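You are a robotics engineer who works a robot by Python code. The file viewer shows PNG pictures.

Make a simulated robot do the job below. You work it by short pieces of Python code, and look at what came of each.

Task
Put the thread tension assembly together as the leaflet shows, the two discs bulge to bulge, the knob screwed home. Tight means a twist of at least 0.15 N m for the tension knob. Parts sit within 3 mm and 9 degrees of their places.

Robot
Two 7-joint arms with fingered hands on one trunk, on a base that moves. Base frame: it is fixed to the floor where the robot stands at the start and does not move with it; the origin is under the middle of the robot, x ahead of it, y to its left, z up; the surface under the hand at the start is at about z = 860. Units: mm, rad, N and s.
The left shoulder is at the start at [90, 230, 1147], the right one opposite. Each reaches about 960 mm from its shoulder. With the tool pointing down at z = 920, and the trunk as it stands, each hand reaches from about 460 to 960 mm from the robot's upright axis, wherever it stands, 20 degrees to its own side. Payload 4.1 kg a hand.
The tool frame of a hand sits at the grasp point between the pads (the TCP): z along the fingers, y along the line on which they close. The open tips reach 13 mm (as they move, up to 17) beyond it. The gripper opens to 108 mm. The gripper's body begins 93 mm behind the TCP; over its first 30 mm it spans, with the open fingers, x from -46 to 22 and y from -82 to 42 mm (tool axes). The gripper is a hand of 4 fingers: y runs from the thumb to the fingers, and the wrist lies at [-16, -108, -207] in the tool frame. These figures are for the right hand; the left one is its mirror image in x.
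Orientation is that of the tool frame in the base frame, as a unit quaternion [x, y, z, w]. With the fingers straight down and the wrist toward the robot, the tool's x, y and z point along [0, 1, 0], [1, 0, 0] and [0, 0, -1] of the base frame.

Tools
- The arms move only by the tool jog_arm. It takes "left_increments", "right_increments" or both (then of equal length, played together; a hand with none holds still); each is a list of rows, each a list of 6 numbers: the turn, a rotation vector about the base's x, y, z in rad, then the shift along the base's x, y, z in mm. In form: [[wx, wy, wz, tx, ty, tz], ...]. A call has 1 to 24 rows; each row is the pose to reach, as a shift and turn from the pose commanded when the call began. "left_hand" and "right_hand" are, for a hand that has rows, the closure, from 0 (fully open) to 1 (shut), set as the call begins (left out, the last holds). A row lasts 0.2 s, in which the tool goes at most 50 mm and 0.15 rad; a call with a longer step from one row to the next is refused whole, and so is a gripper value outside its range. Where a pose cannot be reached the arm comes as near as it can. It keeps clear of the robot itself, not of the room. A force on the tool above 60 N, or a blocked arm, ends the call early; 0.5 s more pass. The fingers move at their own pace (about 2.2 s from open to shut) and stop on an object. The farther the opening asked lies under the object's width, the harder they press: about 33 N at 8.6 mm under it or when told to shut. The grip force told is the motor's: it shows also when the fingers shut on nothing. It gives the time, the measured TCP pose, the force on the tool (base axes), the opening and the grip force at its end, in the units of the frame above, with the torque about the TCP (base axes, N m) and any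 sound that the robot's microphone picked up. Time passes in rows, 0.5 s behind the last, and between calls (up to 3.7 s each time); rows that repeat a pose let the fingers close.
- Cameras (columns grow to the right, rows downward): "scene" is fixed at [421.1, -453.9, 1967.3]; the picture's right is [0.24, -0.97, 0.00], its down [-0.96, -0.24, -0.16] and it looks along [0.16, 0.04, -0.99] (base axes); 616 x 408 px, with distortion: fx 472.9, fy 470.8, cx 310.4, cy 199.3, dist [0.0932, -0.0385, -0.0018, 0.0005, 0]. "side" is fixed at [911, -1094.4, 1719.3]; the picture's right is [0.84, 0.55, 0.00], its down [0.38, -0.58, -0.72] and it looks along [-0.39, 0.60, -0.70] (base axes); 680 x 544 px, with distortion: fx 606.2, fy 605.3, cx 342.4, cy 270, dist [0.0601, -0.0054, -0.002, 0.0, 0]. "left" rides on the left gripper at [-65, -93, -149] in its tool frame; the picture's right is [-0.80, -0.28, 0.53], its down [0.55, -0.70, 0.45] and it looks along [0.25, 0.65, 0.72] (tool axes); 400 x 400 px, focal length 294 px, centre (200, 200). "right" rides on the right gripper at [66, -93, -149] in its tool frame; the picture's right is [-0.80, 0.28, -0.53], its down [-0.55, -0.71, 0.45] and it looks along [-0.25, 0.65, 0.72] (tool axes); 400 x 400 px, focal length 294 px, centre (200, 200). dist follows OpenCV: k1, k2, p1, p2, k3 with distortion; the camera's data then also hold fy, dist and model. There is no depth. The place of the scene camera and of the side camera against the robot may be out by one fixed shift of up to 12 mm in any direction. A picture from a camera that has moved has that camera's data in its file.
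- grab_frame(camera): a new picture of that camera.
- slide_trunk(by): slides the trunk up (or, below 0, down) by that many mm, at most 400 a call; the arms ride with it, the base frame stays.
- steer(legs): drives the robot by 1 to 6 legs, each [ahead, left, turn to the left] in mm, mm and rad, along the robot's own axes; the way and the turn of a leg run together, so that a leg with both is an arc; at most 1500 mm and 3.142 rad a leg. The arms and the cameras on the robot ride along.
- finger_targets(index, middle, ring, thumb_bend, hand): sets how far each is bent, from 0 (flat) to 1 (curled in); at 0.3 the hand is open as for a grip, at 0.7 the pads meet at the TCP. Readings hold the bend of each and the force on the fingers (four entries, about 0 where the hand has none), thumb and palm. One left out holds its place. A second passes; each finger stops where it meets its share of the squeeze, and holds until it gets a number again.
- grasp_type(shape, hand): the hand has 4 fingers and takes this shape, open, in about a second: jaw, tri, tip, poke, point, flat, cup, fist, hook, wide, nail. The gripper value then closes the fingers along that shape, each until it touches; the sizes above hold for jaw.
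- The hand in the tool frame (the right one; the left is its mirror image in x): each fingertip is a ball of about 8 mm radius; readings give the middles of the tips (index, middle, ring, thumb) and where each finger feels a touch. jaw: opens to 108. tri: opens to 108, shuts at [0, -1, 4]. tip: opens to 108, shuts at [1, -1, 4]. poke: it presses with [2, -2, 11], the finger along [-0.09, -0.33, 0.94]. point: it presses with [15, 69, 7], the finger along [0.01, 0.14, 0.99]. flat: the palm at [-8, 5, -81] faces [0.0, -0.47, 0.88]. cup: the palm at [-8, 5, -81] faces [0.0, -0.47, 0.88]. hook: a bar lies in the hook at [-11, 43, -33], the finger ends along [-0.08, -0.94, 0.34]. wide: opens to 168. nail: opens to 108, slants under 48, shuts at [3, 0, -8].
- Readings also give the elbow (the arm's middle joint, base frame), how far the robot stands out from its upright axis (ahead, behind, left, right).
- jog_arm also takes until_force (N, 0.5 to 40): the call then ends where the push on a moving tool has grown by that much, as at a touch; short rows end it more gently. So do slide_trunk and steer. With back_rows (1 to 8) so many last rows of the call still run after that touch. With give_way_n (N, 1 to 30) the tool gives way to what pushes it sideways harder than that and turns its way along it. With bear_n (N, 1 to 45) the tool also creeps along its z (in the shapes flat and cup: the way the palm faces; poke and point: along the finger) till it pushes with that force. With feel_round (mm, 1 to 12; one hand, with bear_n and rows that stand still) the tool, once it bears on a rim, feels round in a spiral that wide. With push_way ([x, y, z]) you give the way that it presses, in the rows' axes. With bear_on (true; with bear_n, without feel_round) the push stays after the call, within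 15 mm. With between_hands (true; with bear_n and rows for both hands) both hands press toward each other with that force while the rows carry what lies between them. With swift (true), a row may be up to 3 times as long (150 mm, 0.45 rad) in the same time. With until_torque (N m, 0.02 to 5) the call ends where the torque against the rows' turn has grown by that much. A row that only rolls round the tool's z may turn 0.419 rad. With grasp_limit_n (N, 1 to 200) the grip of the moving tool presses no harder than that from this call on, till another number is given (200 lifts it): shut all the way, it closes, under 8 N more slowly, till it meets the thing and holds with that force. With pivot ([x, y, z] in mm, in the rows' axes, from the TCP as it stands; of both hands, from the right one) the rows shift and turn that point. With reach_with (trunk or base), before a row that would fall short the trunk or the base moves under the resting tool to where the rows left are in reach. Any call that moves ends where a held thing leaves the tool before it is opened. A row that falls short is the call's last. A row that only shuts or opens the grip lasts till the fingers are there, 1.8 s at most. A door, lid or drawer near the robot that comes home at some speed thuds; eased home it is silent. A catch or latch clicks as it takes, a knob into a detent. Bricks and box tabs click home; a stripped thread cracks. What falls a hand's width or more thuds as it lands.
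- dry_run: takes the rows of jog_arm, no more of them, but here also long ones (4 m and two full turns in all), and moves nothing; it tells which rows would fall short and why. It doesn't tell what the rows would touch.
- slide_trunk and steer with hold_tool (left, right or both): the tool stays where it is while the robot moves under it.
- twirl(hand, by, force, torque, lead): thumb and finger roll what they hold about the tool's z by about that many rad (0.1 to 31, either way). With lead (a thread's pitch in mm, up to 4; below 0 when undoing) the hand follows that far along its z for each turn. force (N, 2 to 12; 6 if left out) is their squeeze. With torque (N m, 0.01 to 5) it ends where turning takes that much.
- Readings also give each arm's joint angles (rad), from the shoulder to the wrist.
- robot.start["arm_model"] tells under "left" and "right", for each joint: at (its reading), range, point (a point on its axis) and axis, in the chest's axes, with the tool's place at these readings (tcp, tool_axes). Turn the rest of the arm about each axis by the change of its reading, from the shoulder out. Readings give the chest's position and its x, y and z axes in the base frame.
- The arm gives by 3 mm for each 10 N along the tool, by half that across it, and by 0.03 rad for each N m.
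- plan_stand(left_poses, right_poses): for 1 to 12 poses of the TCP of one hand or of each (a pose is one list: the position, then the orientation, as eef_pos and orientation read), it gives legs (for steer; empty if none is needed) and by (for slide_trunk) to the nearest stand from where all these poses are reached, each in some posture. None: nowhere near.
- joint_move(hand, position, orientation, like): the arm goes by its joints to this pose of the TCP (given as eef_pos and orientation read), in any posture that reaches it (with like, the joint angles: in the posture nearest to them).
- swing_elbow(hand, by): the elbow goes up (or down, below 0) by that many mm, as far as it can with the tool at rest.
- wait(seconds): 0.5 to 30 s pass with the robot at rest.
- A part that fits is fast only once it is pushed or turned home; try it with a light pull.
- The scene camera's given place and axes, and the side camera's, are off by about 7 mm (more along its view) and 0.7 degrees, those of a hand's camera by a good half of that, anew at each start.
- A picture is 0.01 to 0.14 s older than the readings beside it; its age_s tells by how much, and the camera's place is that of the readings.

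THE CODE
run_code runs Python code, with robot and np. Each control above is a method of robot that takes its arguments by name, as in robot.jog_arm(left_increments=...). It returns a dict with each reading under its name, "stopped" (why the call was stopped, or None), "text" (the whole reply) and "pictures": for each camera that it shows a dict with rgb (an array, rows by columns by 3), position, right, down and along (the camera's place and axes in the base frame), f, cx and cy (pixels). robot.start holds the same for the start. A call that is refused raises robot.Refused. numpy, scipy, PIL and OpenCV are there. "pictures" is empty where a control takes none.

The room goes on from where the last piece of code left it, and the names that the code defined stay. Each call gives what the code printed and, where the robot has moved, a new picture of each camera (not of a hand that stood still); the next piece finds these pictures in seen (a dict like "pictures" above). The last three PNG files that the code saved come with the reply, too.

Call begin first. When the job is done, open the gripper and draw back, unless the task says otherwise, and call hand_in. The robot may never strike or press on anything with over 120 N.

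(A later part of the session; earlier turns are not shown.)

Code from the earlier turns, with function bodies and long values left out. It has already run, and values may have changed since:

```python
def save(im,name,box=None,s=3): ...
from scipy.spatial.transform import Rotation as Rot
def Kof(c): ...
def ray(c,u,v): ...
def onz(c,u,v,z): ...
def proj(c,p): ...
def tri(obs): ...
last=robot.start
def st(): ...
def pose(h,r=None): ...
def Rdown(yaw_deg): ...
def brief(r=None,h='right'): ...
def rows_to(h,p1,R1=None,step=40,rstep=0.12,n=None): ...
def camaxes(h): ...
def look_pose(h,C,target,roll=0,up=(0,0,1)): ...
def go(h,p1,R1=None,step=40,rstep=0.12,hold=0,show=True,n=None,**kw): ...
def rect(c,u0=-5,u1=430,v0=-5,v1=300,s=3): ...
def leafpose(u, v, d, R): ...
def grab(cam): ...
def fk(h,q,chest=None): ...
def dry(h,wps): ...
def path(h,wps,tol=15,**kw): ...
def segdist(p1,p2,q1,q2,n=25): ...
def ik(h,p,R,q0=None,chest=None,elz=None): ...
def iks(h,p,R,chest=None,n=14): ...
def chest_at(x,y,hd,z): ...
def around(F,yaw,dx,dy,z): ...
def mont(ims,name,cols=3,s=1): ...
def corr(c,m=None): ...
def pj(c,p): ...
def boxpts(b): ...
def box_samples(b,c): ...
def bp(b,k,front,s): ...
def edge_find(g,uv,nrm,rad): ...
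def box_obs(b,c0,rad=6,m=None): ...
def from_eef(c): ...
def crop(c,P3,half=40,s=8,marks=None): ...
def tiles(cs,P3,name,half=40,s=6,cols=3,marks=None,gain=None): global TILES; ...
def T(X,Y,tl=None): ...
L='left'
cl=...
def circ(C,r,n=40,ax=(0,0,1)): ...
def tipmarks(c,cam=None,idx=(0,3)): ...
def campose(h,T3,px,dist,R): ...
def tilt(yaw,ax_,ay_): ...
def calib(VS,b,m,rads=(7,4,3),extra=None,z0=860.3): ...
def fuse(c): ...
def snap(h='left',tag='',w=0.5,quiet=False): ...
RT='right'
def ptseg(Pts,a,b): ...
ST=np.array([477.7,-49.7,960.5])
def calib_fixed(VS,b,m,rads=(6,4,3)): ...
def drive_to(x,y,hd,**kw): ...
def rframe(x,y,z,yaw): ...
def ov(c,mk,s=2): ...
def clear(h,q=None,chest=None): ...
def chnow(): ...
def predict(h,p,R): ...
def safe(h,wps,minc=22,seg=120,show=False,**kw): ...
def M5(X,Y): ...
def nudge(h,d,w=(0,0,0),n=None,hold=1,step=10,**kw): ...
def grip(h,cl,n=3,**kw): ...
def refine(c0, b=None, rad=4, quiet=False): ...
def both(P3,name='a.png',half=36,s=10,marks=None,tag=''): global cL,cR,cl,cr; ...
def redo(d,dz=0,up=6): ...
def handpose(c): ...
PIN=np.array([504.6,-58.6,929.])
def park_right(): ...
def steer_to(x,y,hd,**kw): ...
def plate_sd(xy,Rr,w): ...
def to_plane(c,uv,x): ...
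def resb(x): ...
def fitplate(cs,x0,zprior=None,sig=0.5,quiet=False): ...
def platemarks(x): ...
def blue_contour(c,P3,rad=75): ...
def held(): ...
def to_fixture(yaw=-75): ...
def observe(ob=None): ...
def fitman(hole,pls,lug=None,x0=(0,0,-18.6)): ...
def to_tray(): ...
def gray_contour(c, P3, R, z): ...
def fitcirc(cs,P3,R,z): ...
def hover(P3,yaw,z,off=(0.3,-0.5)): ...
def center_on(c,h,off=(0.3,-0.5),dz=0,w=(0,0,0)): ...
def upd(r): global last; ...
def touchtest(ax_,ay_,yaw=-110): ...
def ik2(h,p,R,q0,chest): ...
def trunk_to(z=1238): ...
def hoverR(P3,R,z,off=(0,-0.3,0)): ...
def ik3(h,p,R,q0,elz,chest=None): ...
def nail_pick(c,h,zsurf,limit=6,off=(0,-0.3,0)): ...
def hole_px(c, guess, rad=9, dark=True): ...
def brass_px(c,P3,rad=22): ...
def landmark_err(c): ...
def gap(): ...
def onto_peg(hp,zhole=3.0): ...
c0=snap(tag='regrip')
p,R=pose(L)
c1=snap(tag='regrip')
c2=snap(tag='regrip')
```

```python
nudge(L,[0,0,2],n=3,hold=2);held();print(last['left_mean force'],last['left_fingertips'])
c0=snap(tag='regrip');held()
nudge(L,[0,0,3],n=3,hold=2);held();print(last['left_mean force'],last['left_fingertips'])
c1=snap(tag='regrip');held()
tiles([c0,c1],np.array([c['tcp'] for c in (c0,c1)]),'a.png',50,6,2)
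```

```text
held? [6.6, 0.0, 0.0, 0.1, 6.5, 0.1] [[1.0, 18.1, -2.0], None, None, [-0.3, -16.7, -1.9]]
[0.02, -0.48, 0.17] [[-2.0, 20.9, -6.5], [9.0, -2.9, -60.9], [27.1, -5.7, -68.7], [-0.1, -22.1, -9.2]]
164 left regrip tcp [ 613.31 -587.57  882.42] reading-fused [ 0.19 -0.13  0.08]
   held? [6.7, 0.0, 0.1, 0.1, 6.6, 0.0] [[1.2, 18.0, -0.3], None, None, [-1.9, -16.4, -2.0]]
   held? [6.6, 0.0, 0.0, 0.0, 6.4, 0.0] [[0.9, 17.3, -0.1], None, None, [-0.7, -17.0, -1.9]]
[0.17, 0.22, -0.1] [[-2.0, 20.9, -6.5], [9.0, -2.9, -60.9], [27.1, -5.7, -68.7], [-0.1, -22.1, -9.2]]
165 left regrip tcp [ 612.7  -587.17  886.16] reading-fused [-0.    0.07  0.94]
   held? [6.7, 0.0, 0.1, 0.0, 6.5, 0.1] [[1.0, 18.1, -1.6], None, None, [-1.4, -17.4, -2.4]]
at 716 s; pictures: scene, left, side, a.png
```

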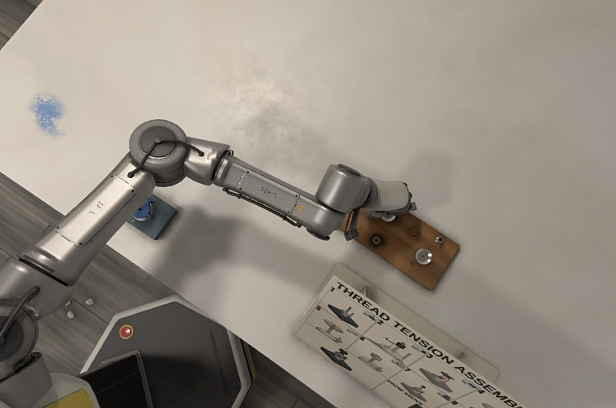

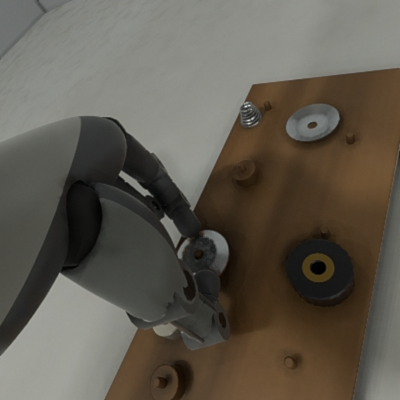

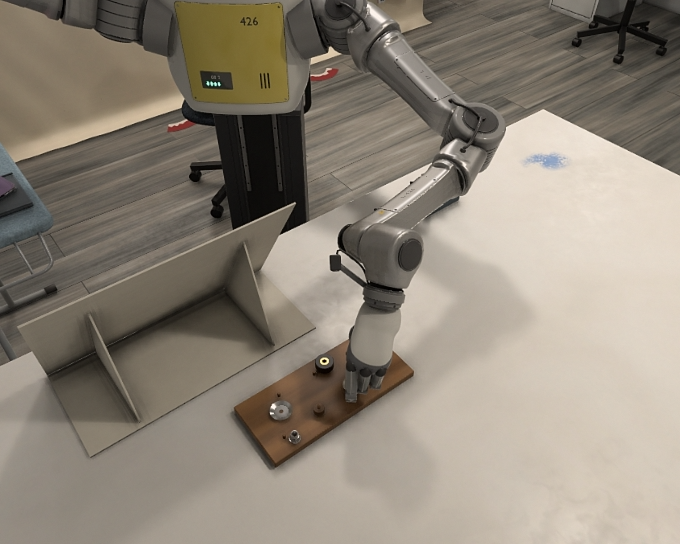

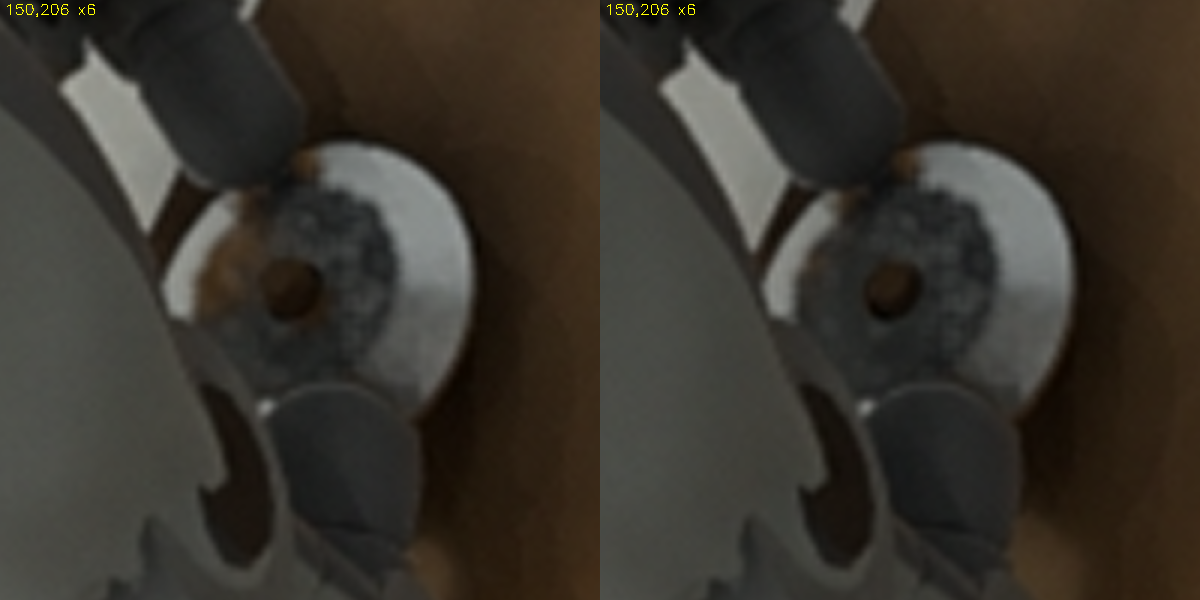

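```python
def yawed(R,yaw):
    y=R.apply([0,1,0]);y0=np.degrees(np.arctan2(y[1],y[0]))
    return Rot.from_euler('z',yaw-y0,degrees=True)*R
def slow(h,wps,step=8,minc=22,check=True):
    # slow carry with a smooth start and stop, in pieces
    for p,R in wps:
        p0,R0=pose(h);p=np.array(p,float);R=R0 if R is None else R
        w=(R*R0.inv()).as_rotvec();D=np.linalg.norm(p-p0)
        m=int(max(1,np.ceil(D/(step*17)),np.ceil(np.linalg.norm(w)/0.5)))
        for i in range(1,m+1):
            pi=p0+(p-p0)*i/m;Ri=Rot.from_rotvec(w*i/m)*R0
            cl_,e=predict(h,pi,Ri)
            if cl_<minc: print('NOT GOING: clearance',cl_,'at',pi);return False
            pa,Ra=pose(h);d=pi-pa;wi=(Ri*Ra.inv()).as_rotvec()
            n=int(np.clip(np.ceil(max(np.linalg.norm(d)/step,np.linalg.norm(wi)/0.03))+3,4,24))
            v=np.minimum(1,np.minimum(np.arange(1,n+1),np.arange(n,0,-1))/3.5);s=np.cumsum(v)/v.sum()
            r=upd(robot.jog_arm(**{h+'_increments':[list(np.r_[wi*k,d*k]) for k in s]}))
            e=np.linalg.norm(pose(h)[0]-pi)
            if r['stopped'] or e>12: print('HALT',e,r['stopped']);return False
            f=r[h+'_finger forces']
            if check and not (f[0]>.8 and f[4]>.8): print('LOST?',f);return False
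    print('   at',pose(h)[0],'q',last[h+'_joint angles'],'ff',last[h+'_finger forces'],'clear',clear(h).min());return True
nudge(L,[0,0,12],step=2,hold=0);held()
p,R=pose(L);RC=R
slow(L,[([615,-585,915],None)],step=5)
c0=snap(tag='carry',quiet=True)
slow(L,[([612,-460,915],None),([610,-330,920],yawed(RC,-70))])
c1=snap(tag='carry',quiet=True);held()
tiles([c0,c1],np.array([c['tcp'] for c in (c0,c1)]),'a.png',50,6,2)
```

```text
   held? [6.7, 0.0, 0.0, 0.0, 6.6, 0.0] [[0.8, 17.4, -0.6], None, None, [-1.1, -16.9, -1.0]]
   at [ 613.9 -585.3  914.8] q [1.021, 0.934, -1.012, 1.545, 0.983, -0.942, 0.784] ff [6.9, 0.0, 0.0, 0.1, 6.5, 0.0] clear 66.0
   at [ 611.9 -331.6  920.7] q [0.572, 1.588, -0.881, 2.173, 1.007, -0.654, 0.848] ff [7.6, 0.0, 0.0, 0.0, 7.7, 0.0] clear 229.0
   held? [7.7, 0.0, 0.1, 0.0, 7.8, 0.0] [[1.0, 18.1, -1.1], None, None, [-1.4, -17.6, -2.0]]
at 729 s; pictures: scene, left, side, a.png
```

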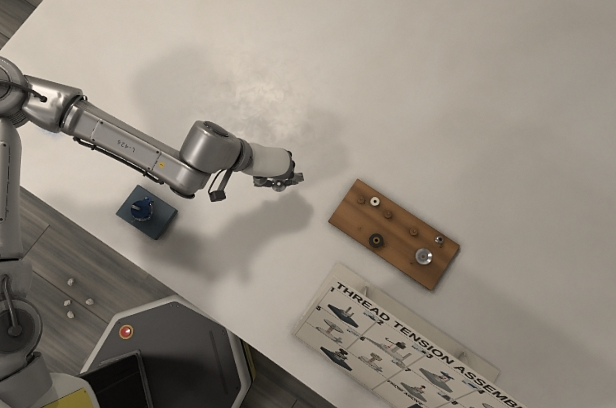

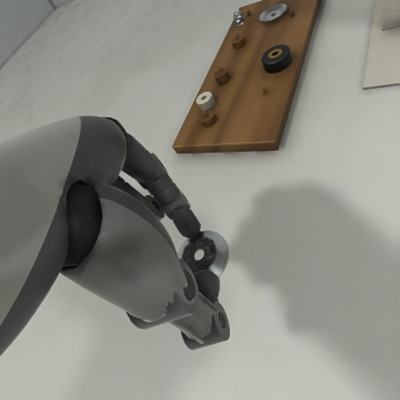

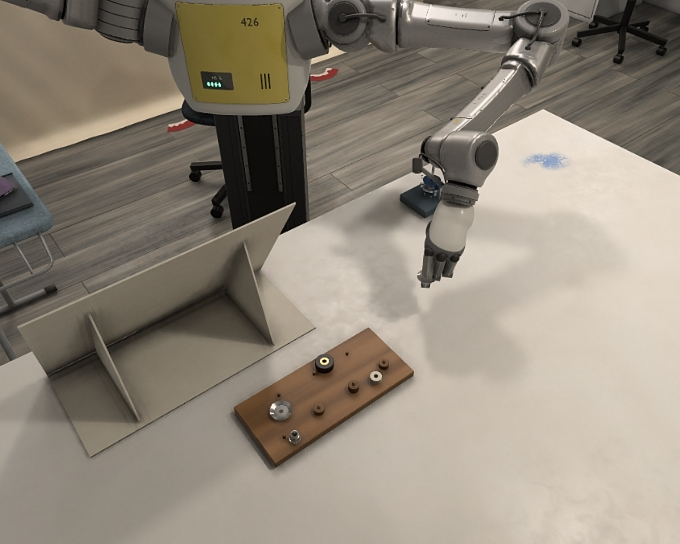

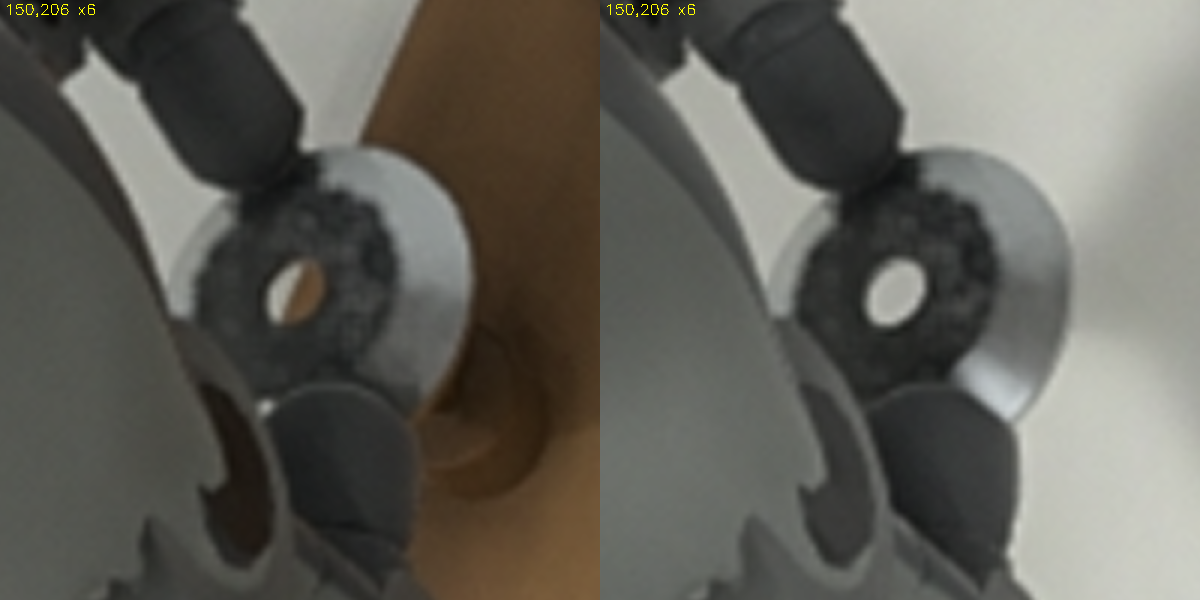

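```python
steer_to(-85,10,-45,hold_tool='left')
if held():
    ok=slow(L,[([610,-200,935],yawed(RC,-72)),([600,-60,960],yawed(RC,-75)),([585,0,985],yawed(RC,-75))])
    print(ok,last['chest position'],last['right_eef_pos'],last['left_elbow'])
c1=snap(tag='carry',quiet=True);held()
tiles([c1],c1['tcp'],'a.png',50,6,1)
```

```text
base [-83.2, 13.9, -0.789] None left tcp [610.2, -335.7, 920.5] [0.991, 1.051, -1.007, 1.721, 1.182, -0.878, 0.511]
   held? [7.9, 0.0, 0.0, 0.0, 7.9, 0.0] [[0.1, 17.9, -1.2], None, None, [-0.4, -17.1, -2.2]]
   at [586.4  -0.4 985. ] q [0.572, 1.99, -0.841, 2.168, 2.091, -0.513, -0.265] ff [8.0, 0.0, 0.1, 0.0, 8.0, 0.0] clear 468.0
True [-76.4, 8.7, 1186.7] [132.1, -576.1, 1325.0] [405.3, 369.8, 1332.3]
   held? [8.0, 0.1, 0.0, 0.0, 8.0, 0.0] [[1.3, 18.4, -1.2], None, None, [-0.7, -16.7, -2.2]]
at 746 s; pictures: scene, right, left, side, a.png
```

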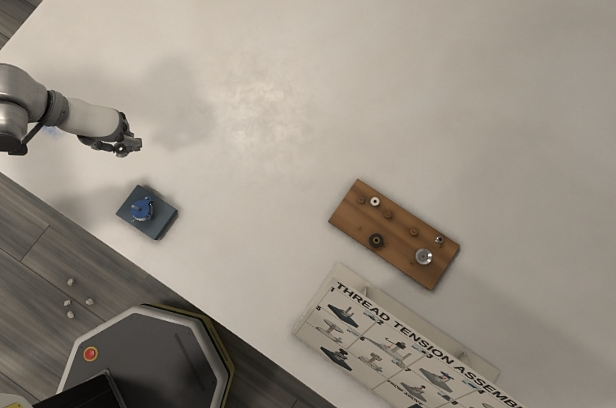

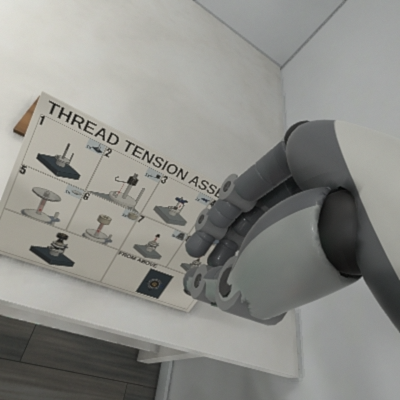

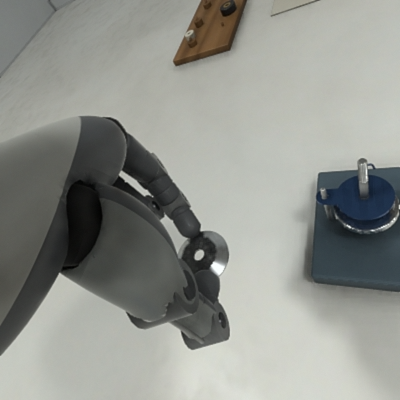

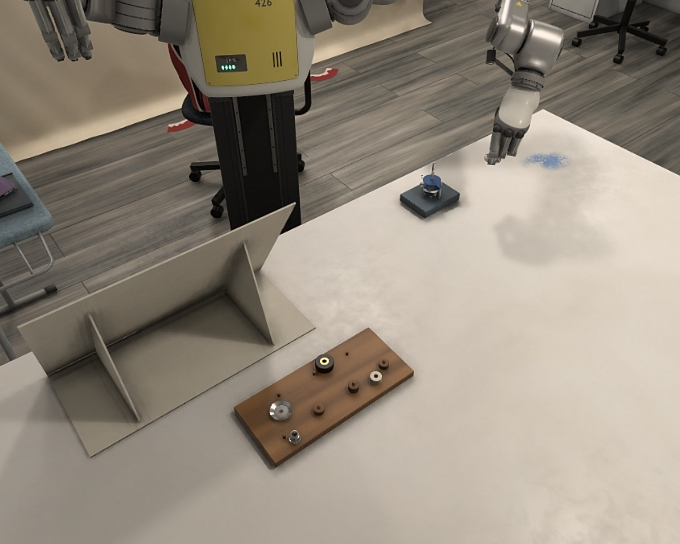

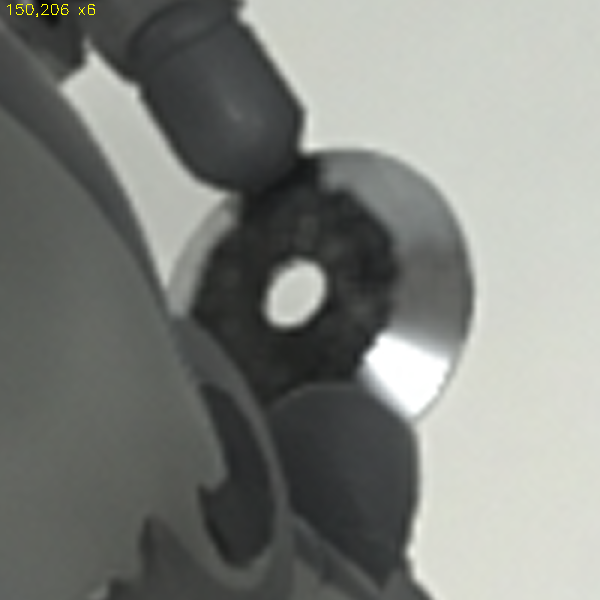

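```python
steer_to(-130,45,0,hold_tool='left');held()
dz=1238-last['chest position'][2]
if abs(dz)>8: upd(robot.slide_trunk(by=float(dz),hold_tool='left'))
print(last['chest position'],last['left_eef_pos'],last['left_joint angles'],last['right_eef_pos'],last['right_joint angles']);held()
```

```text
base [-127.8, 43.4, 0.002] None left tcp [586.3, 2.8, 985.3] [1.342, 0.517, -0.997, 1.325, 1.672, -1.14, -0.304]
   held? [7.6, 0.0, 0.0, 0.1, 7.8, 0.0] [[1.0, 17.5, -1.2], None, None, [-1.5, -17.1, -1.1]]
[-120.2, 40.3, 1237.2] [586.9, 3.1, 984.3] [1.283, 0.49, -1.026, 1.304, 1.639, -1.087, -0.342] [439.6, -221.9, 1374.1] [1.841, 1.461, -1.047, 2.021, 1.754, -1.477, 0.801]
   held? [7.9, 0.1, 0.0, 0.0, 8.0, 0.0] [[0.9, 18.1, -1.0], None, None, [-1.0, -15.9, -1.6]]
at 754 s; pictures: scene, right, side
```

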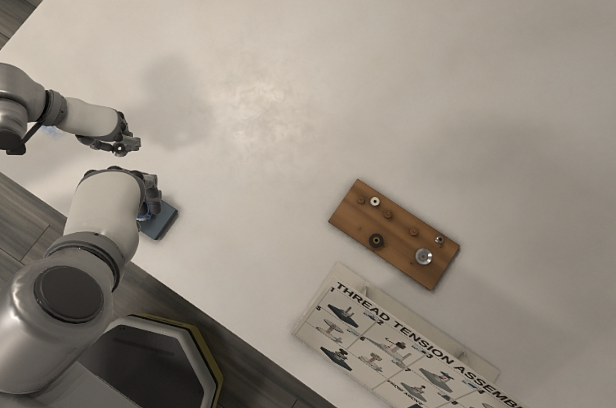

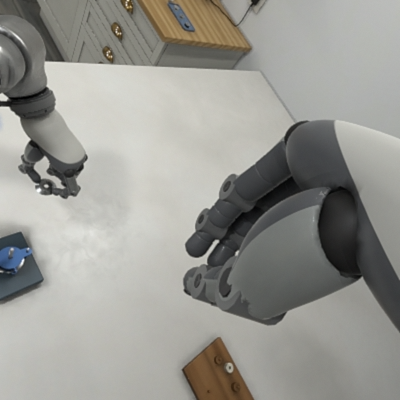

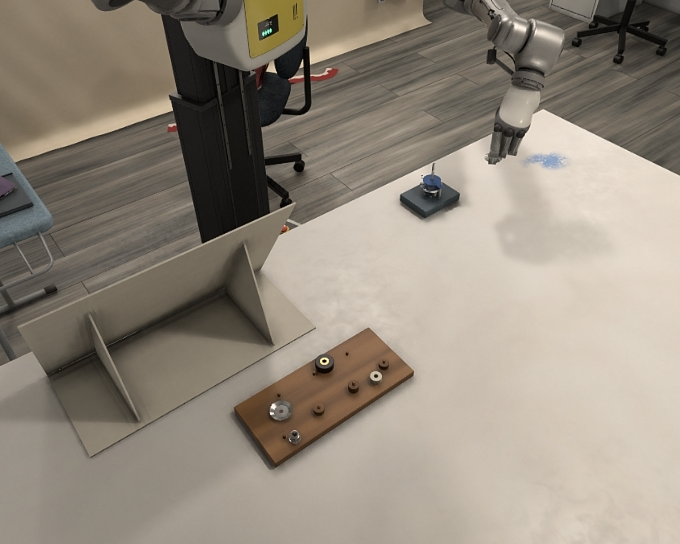

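```python
ok=path(RT,[([440,-220,1250],Rdown(15))],show=False) and observe()
print(last['chest position']);held()
if ok:
    R=yawed(RC,-75)
    tgt=ST+[0,0,14]-R.apply([-1.0,-0.5,0])*[1,1,0]
    slow(L,[(tgt+[0,0,8],R),(tgt,R)],step=6)
    both(ST+[0,0,8],half=45,s=8,marks=[ST,PIN])
```

```text
observer True 165.0 [1.091, 1.208, -1.417, 2.379, 0.574, -1.196, 1.478]
[-120.4, 40.6, 1231.3]
   held? [7.7, 0.1, 0.0, 0.0, 8.0, 0.0] [[0.3, 17.5, -1.1], None, None, [-0.5, -16.5, -2.2]]
   at [478.6 -49.3 975.3] q [1.216, 0.539, -1.107, 1.731, 1.41, -1.002, 0.072] ff [7.8, 0.0, 0.0, 0.1, 8.0, 0.1] clear 385.0
tcp [478.53 -50.66 975.41] meanF [0.15, 0.1, 0.36] touch [[1.4, 18.1, -1.0], None, None, [-1.2, -18.1, -2.2]]
   refine left 42 edges, shift [ 0.56  0.36 -0.16] rms 0.13
   refine right 37 edges, shift [ 0.16  0.2  -0.01] rms 0.37
at 767 s; pictures: scene, right, left, side, a.png
```

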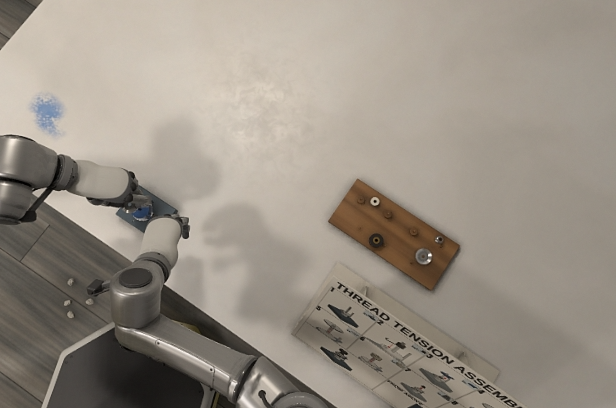

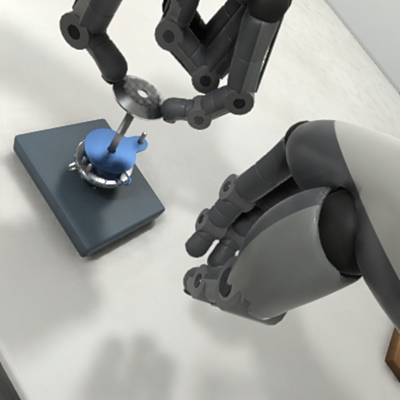

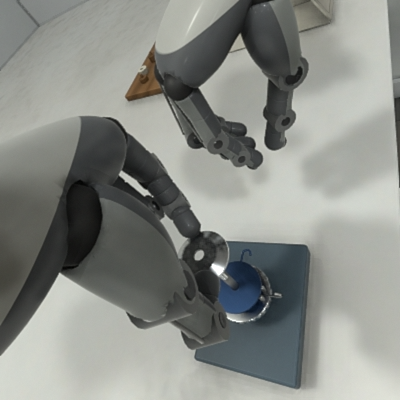

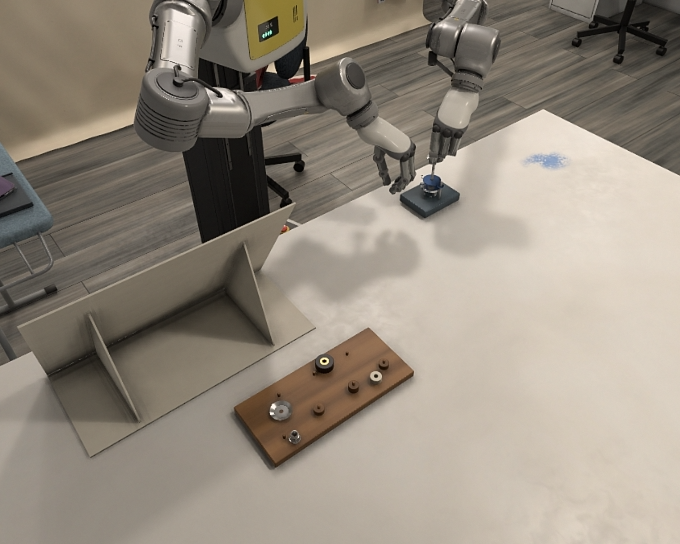

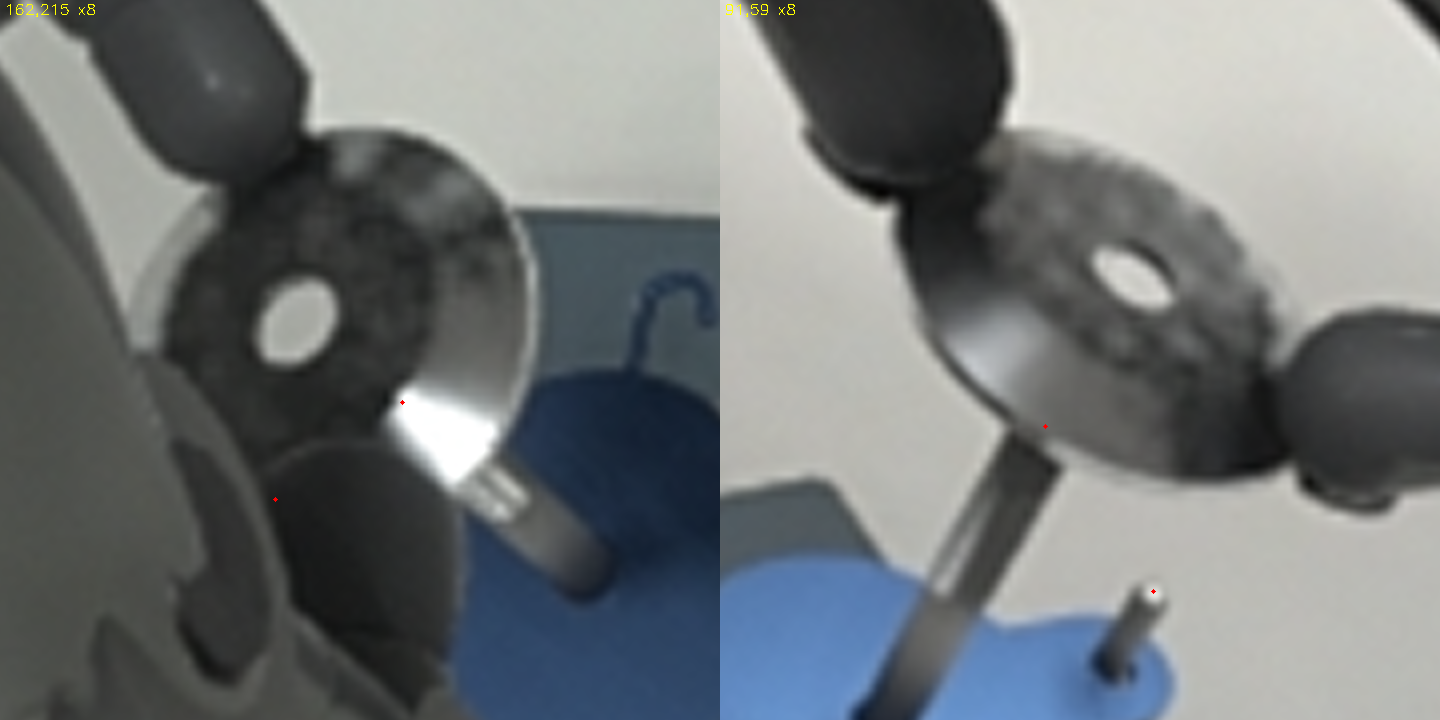

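```python
H,res=tri([T(298,321),T(1135,277)]);print(H,res,H-ST,'in tool',cl['R'].inv().apply(H-handpose(cl)))
tiles([cL,cR],ST+[0,0,12],'a.png',40,9,2,[circ(H,3.5,16),circ(H-[0,0,3.6],18,60),ST])
```

```text
[478.81 -49.88 977.54] [0.0, 0.0] [ 1.11 -0.18 17.04] in tool [-0.52 -0.38 -2.26]
at 767 s; pictures: a.png
```

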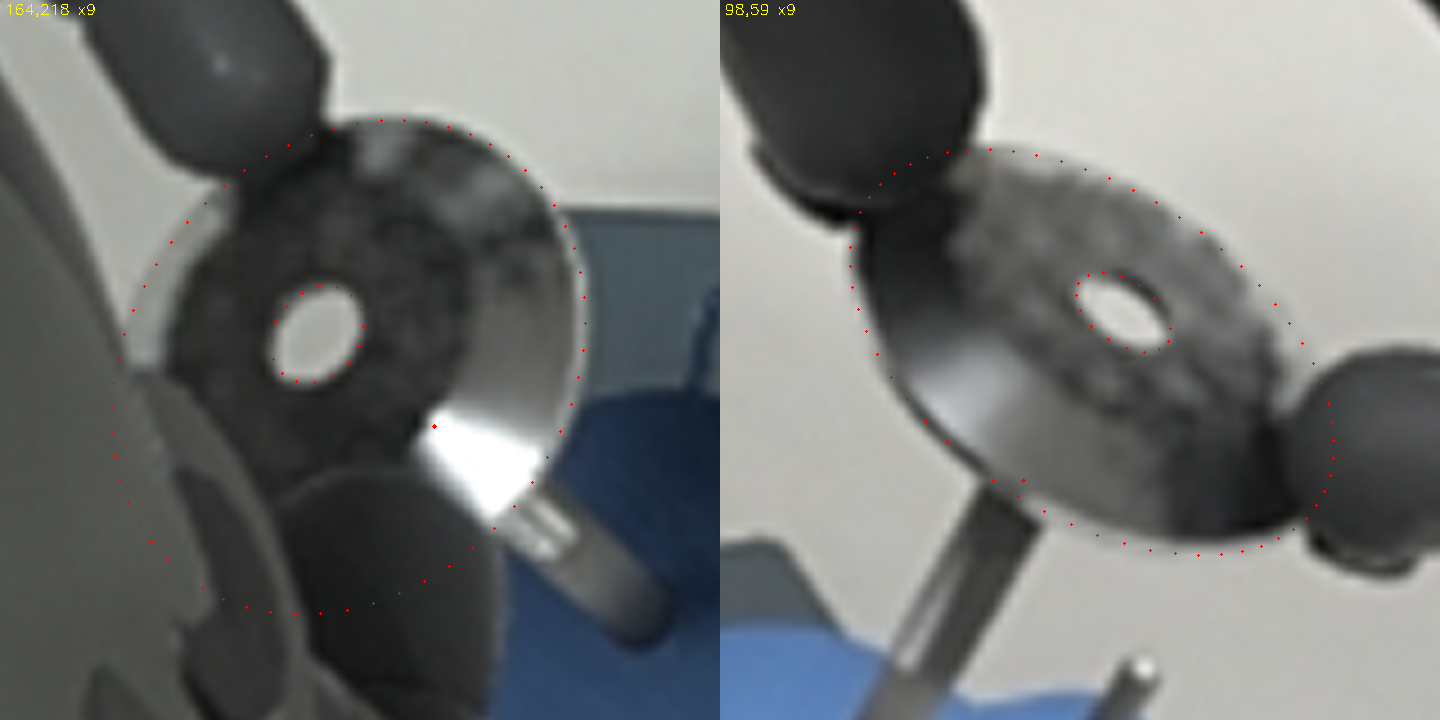

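```python
def incam(c,P): return np.array([c['right'],c['down'],c['along']])@(P-c['position'])
def fromcam(c,v): return c['position']+np.array([c['right'],c['down'],c['along']]).T@v
HC=incam(cL,H)
def holenow():
    global cl,cL
    cl=snap(L,'align',quiet=True);cL=refine(cl,quiet=True);h=fromcam(cL,HC);print('   hole-ST',h-ST,'F',last['left_mean force'],'ff',last['left_finger forces']);return h
def align(zabove,tol=0.4,tries=5):
    h=holenow();nudge(L,ST+[0,0,zabove]-h,step=3,hold=0,until_force=1.5)
    for k in range(tries):
        h=holenow();d=(ST-h)*[1,1,0]
        if np.linalg.norm(d)<tol: break
        nudge(L,d*0.8,hold=0)
    return h
h=align(3.5)
both(ST+[0,0,2],half=36,s=10,marks=[circ(ST+[0,0,h[2]-ST[2]],3.5,16),ST])
```

```text
hole-ST [ 1.19 -0.11 17.07] F [0.35, -0.04, -0.32] ff [7.8, 0.0, 0.1, 0.0, 8.0, 0.0]
   hole-ST [-0.19 -0.06  2.01] F [0.2, 0.13, -0.19] ff [7.8, 0.1, 0.0, 0.0, 8.1, 0.0]
tcp [477.43 -49.88 960.44] meanF [0.07, -0.04, 0.09] touch [[1.0, 17.6, -1.2], None, None, [-0.9, -16.9, -1.6]]
   refine left 42 edges, shift [ 0.48 -0.23 -0.22] rms 0.14
   refine right 38 edges, shift [0.27 0.22 0.04] rms 0.44
at 770 s; pictures: scene, left, side, a.png
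```

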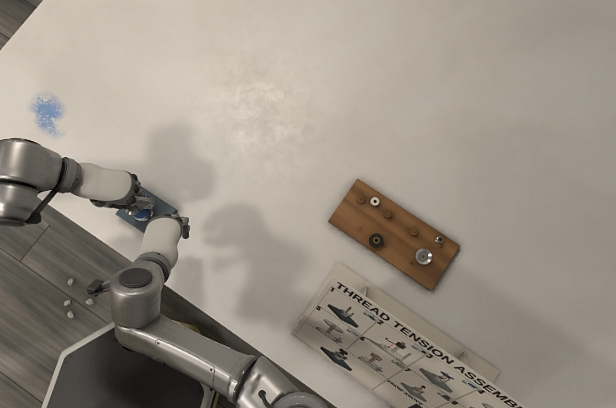

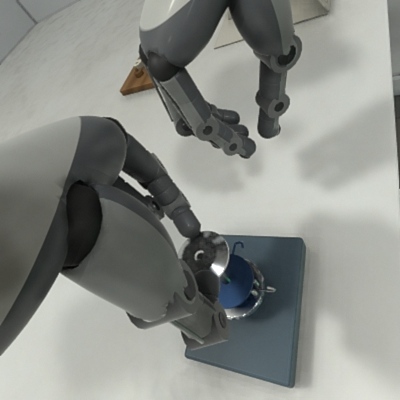

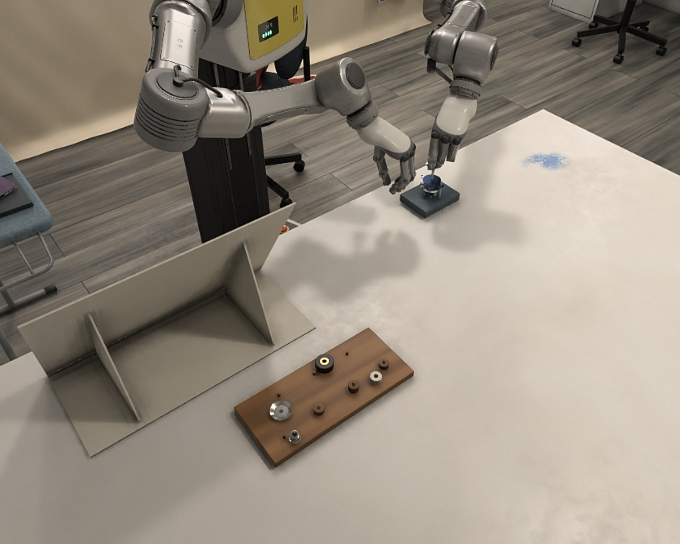

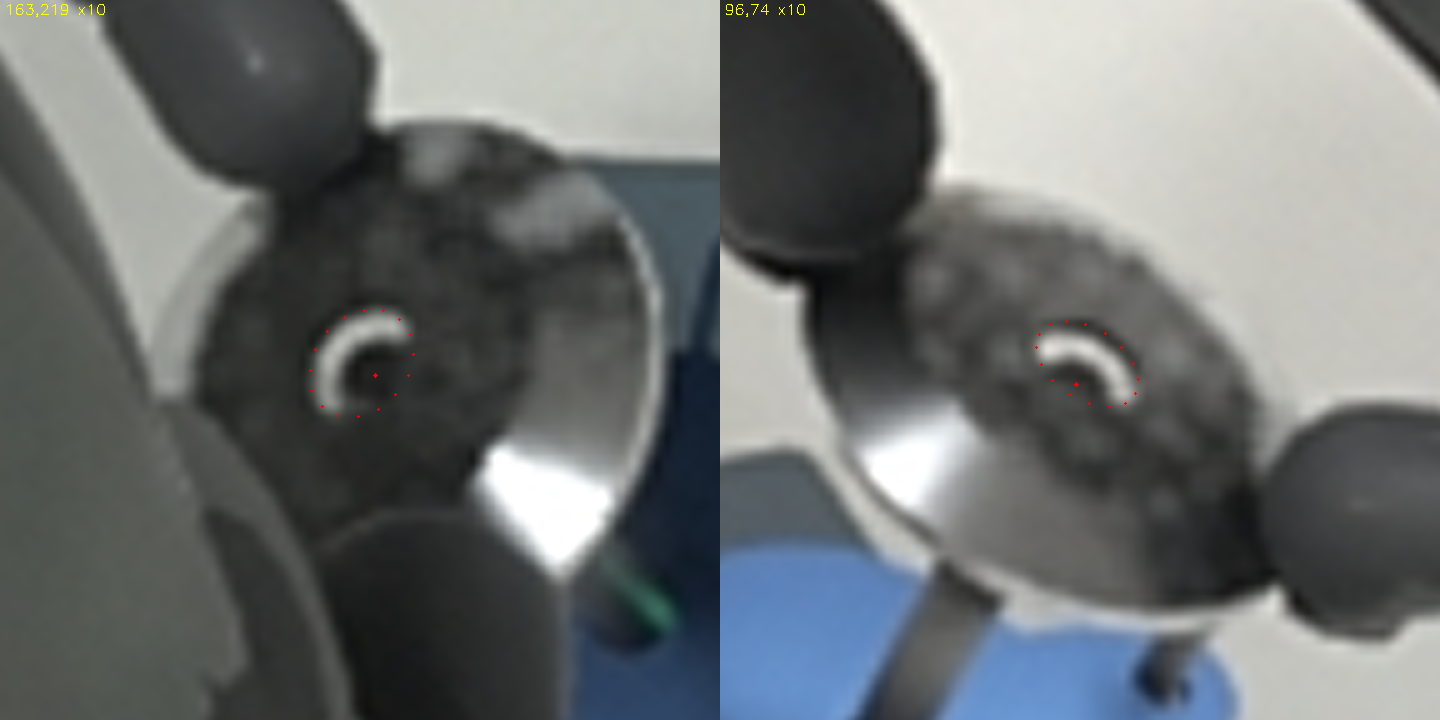

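```python
print('up in tool',pose(L)[1].inv().apply([0,0,1]))
r=nudge(L,[0,0,-12],step=0.8,hold=0,until_force=1.5);brief(h=L)
h=holenow()
tiles([cL],h,'a.png',40,9,1,[ST])
```

```text
up in tool [-0.13  0.03 -0.99]
t=773.6 stop=stopped in row 15 (left hand): the force on the tool changed by as much as was asked; the commanded pose now lies on the row's line, as far along as the tool got p=[476.4 -49.1 949.3] yaw=-74.9 z=[-0.116, -0.064, -0.991] F=[0.5, -0.8, 0.0] T=[0.02, 0.0, 0.02] open=26.4 gf=5.2 ff=[8.2, 0.0, 0.1, 0.1, 8.6, 0.1] elbow=[315.2, 375.8, 1137.7]
   hole-ST [-0.75  0.66 -8.96] F [0.21, 0.25, -0.16] ff [8.2, 0.0, 0.0, 0.0, 8.6, 0.0]
at 774 s; pictures: scene, left, side, a.png
```

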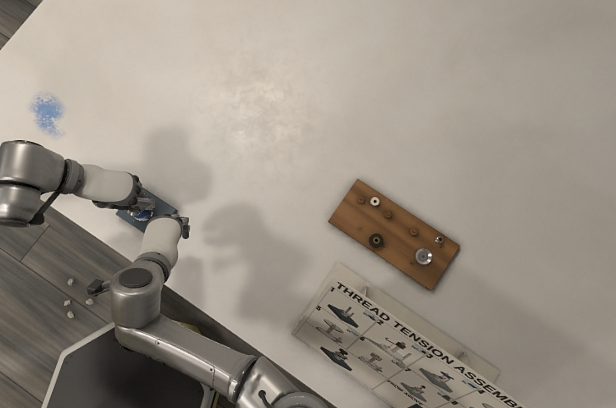

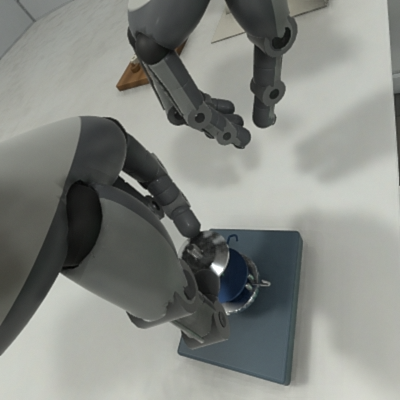

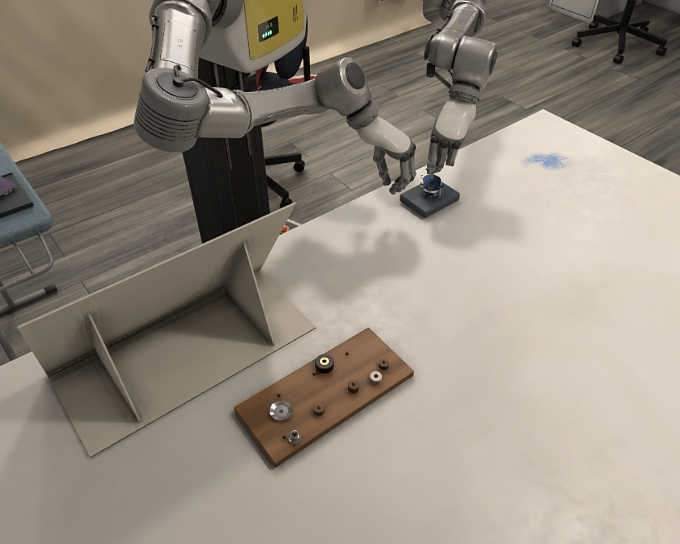

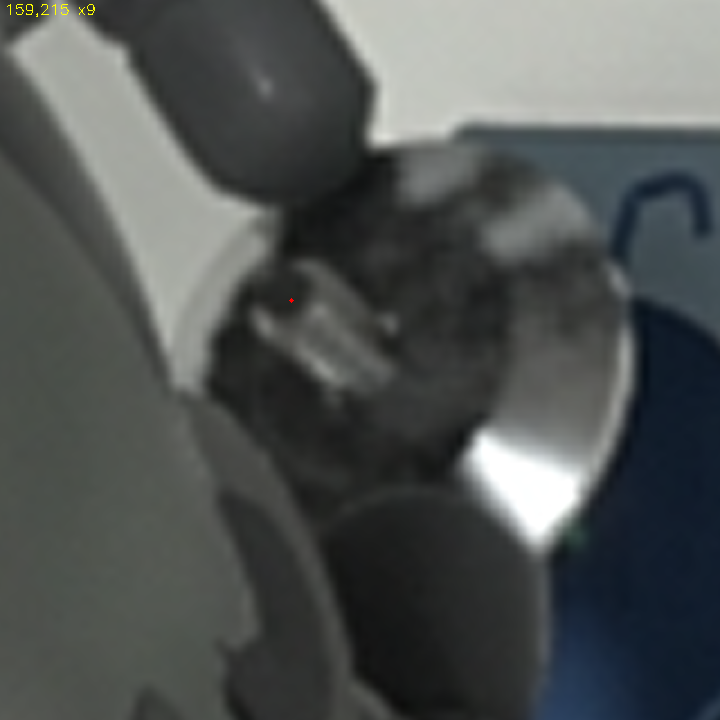

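```python
for k in range(3):
    d=(ST-h)*[0.6,0.6,0]
    r=nudge(L,d+[0,0,-9],step=1.0,hold=0,until_force=2.5);print(r['stopped'],r['left_force'],r['left_eef_pos'],r.get('left_touch'))
    h=holenow()
    if r['stopped'] or h[2]<927: break
both(h,half=45,s=8,marks=[ST])
```

```text
None [0.9, -0.6, -1.2] [477.3, -50.1, 942.0] [[1.2, 19.0, -1.1], None, None, [-0.9, -17.5, -2.8]]
   hole-ST [  0.19  -0.48 -16.48] F [0.13, -0.12, 0.23] ff [8.1, 0.1, 0.0, 0.0, 8.8, 0.0]
stopped in row 8 (left hand): the force on the tool changed by as much as was asked; the commanded pose now lies on the row's line, as far along as the tool got [-0.3, -0.8, -0.5] [477.9, -50.2, 936.0] [[0.8, 16.2, -0.1], None, None, [-1.6, -17.6, -0.7]]
   hole-ST [  0.92  -0.62 -22.18] F [-1.57, 0.62, -0.36] ff [7.1, 0.0, 0.0, 0.1, 10.2, 0.0]
tcp [478.6  -50.75 936.06] meanF [-2.93, 0.23, -0.24] touch [[0.5, 17.1, -0.8], None, None, [-0.8, -17.6, -1.1]]
   refine left 43 edges, shift [ 0.32  0.   -0.08] rms 0.14
   refine right 33 edges, shift [0.02 0.59 0.36] rms 0.43
at 780 s; pictures: scene, left, side, a.png
```

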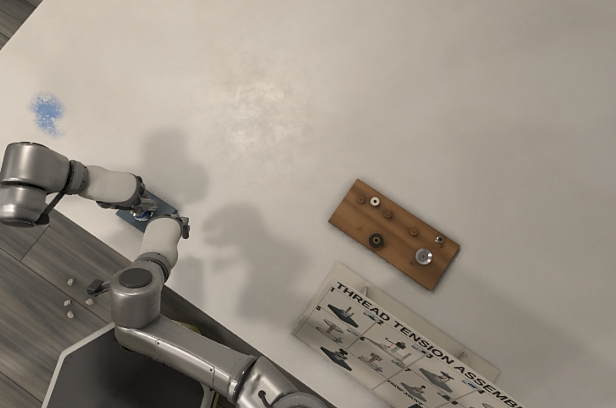

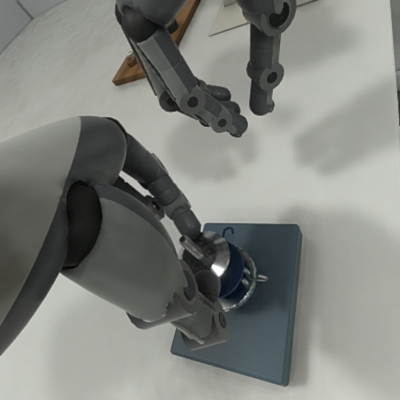

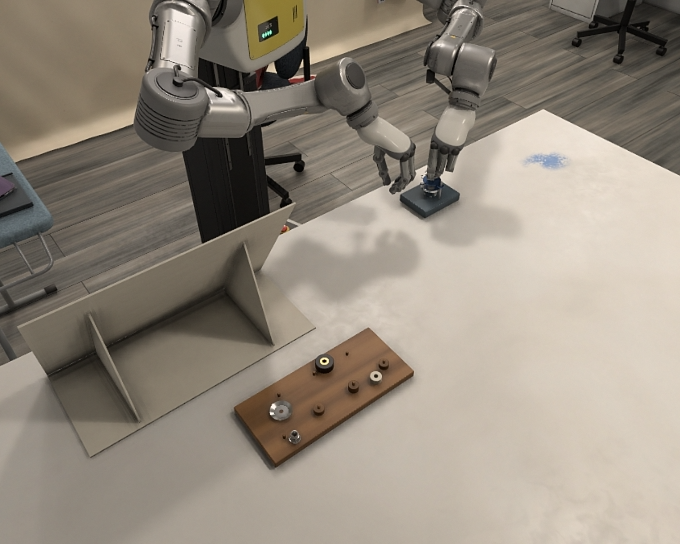

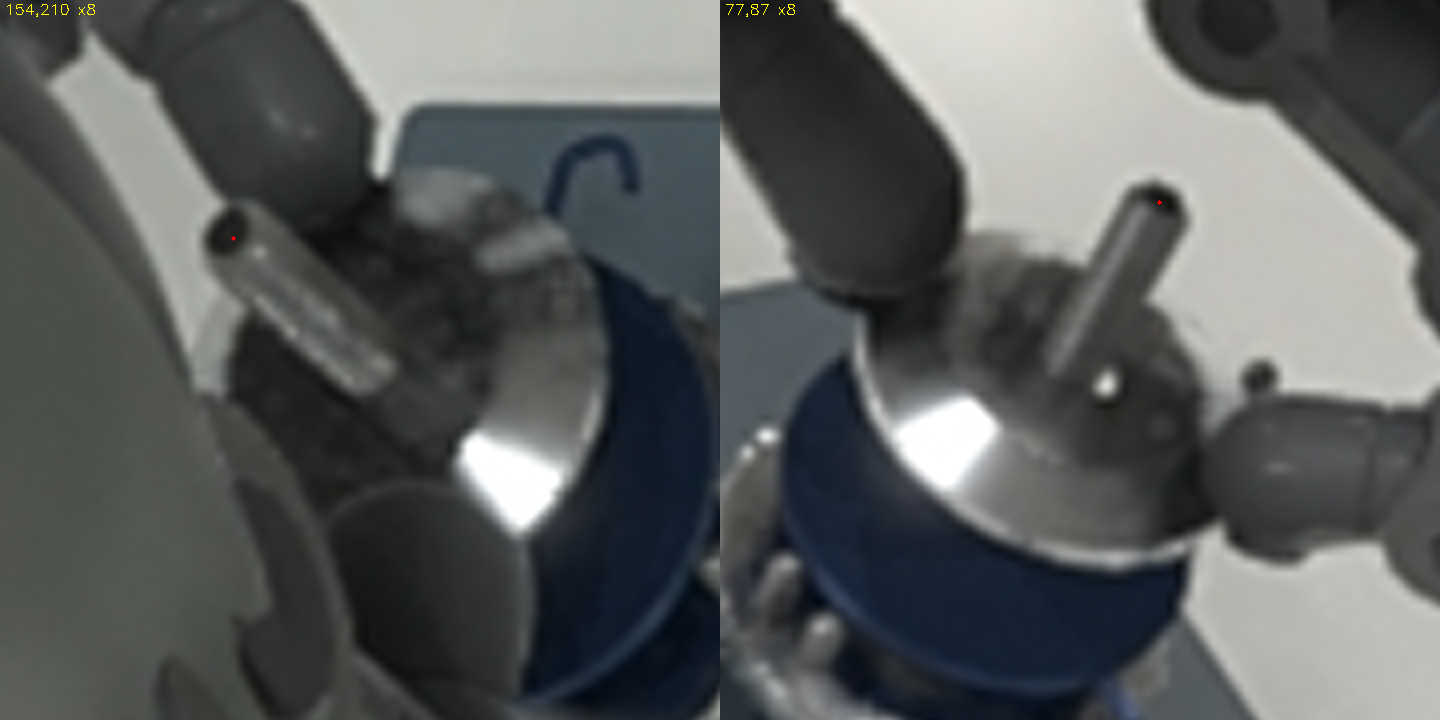

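```python
nudge(L,[-0.8,0.3,0],hold=0);h=holenow()
for k in range(3):
    d=(ST-h)*[0.5,0.5,0];dz=max(-8,924-h[2])
    r=nudge(L,d+[0,0,dz],step=1.0,hold=0,until_force=2.5);print(r['stopped'],r['left_force'],r['left_eef_pos'],r.get('left_touch'))
    h=holenow()
    if r['stopped'] or h[2]<926: break
both(h,half=45,s=8,marks=[ST])
```

```text
hole-ST [  0.59   0.32 -22.13] F [-0.46, -0.73, 0.13] ff [8.0, 0.1, 0.0, 0.0, 9.2, 0.1]
stopped in row 6 (left hand): the force on the tool changed by as much as was asked; the commanded pose now lies on the row's line, as far along as the tool got [0.6, 0.5, 0.4] [477.8, -49.2, 931.0] [[1.2, 18.7, -1.5], None, None, [-0.9, -17.2, -1.8]]
   hole-ST [ -0.88  -0.17 -27.34] F [0.77, -0.13, -0.16] ff [8.3, 0.0, 0.1, 0.0, 9.3, 0.0]
tcp [477.17 -49.6  931.44] meanF [0.66, 0.26, 0.01] touch [[0.9, 18.1, -1.5], None, None, [-0.7, -16.8, -2.1]]
   refine left 44 edges, shift [ 0.02 -0.6  -0.53] rms 0.16
   refine right 32 edges, shift [0.14 0.6  0.41] rms 0.4
at 784 s; pictures: scene, left, side, a.png
```

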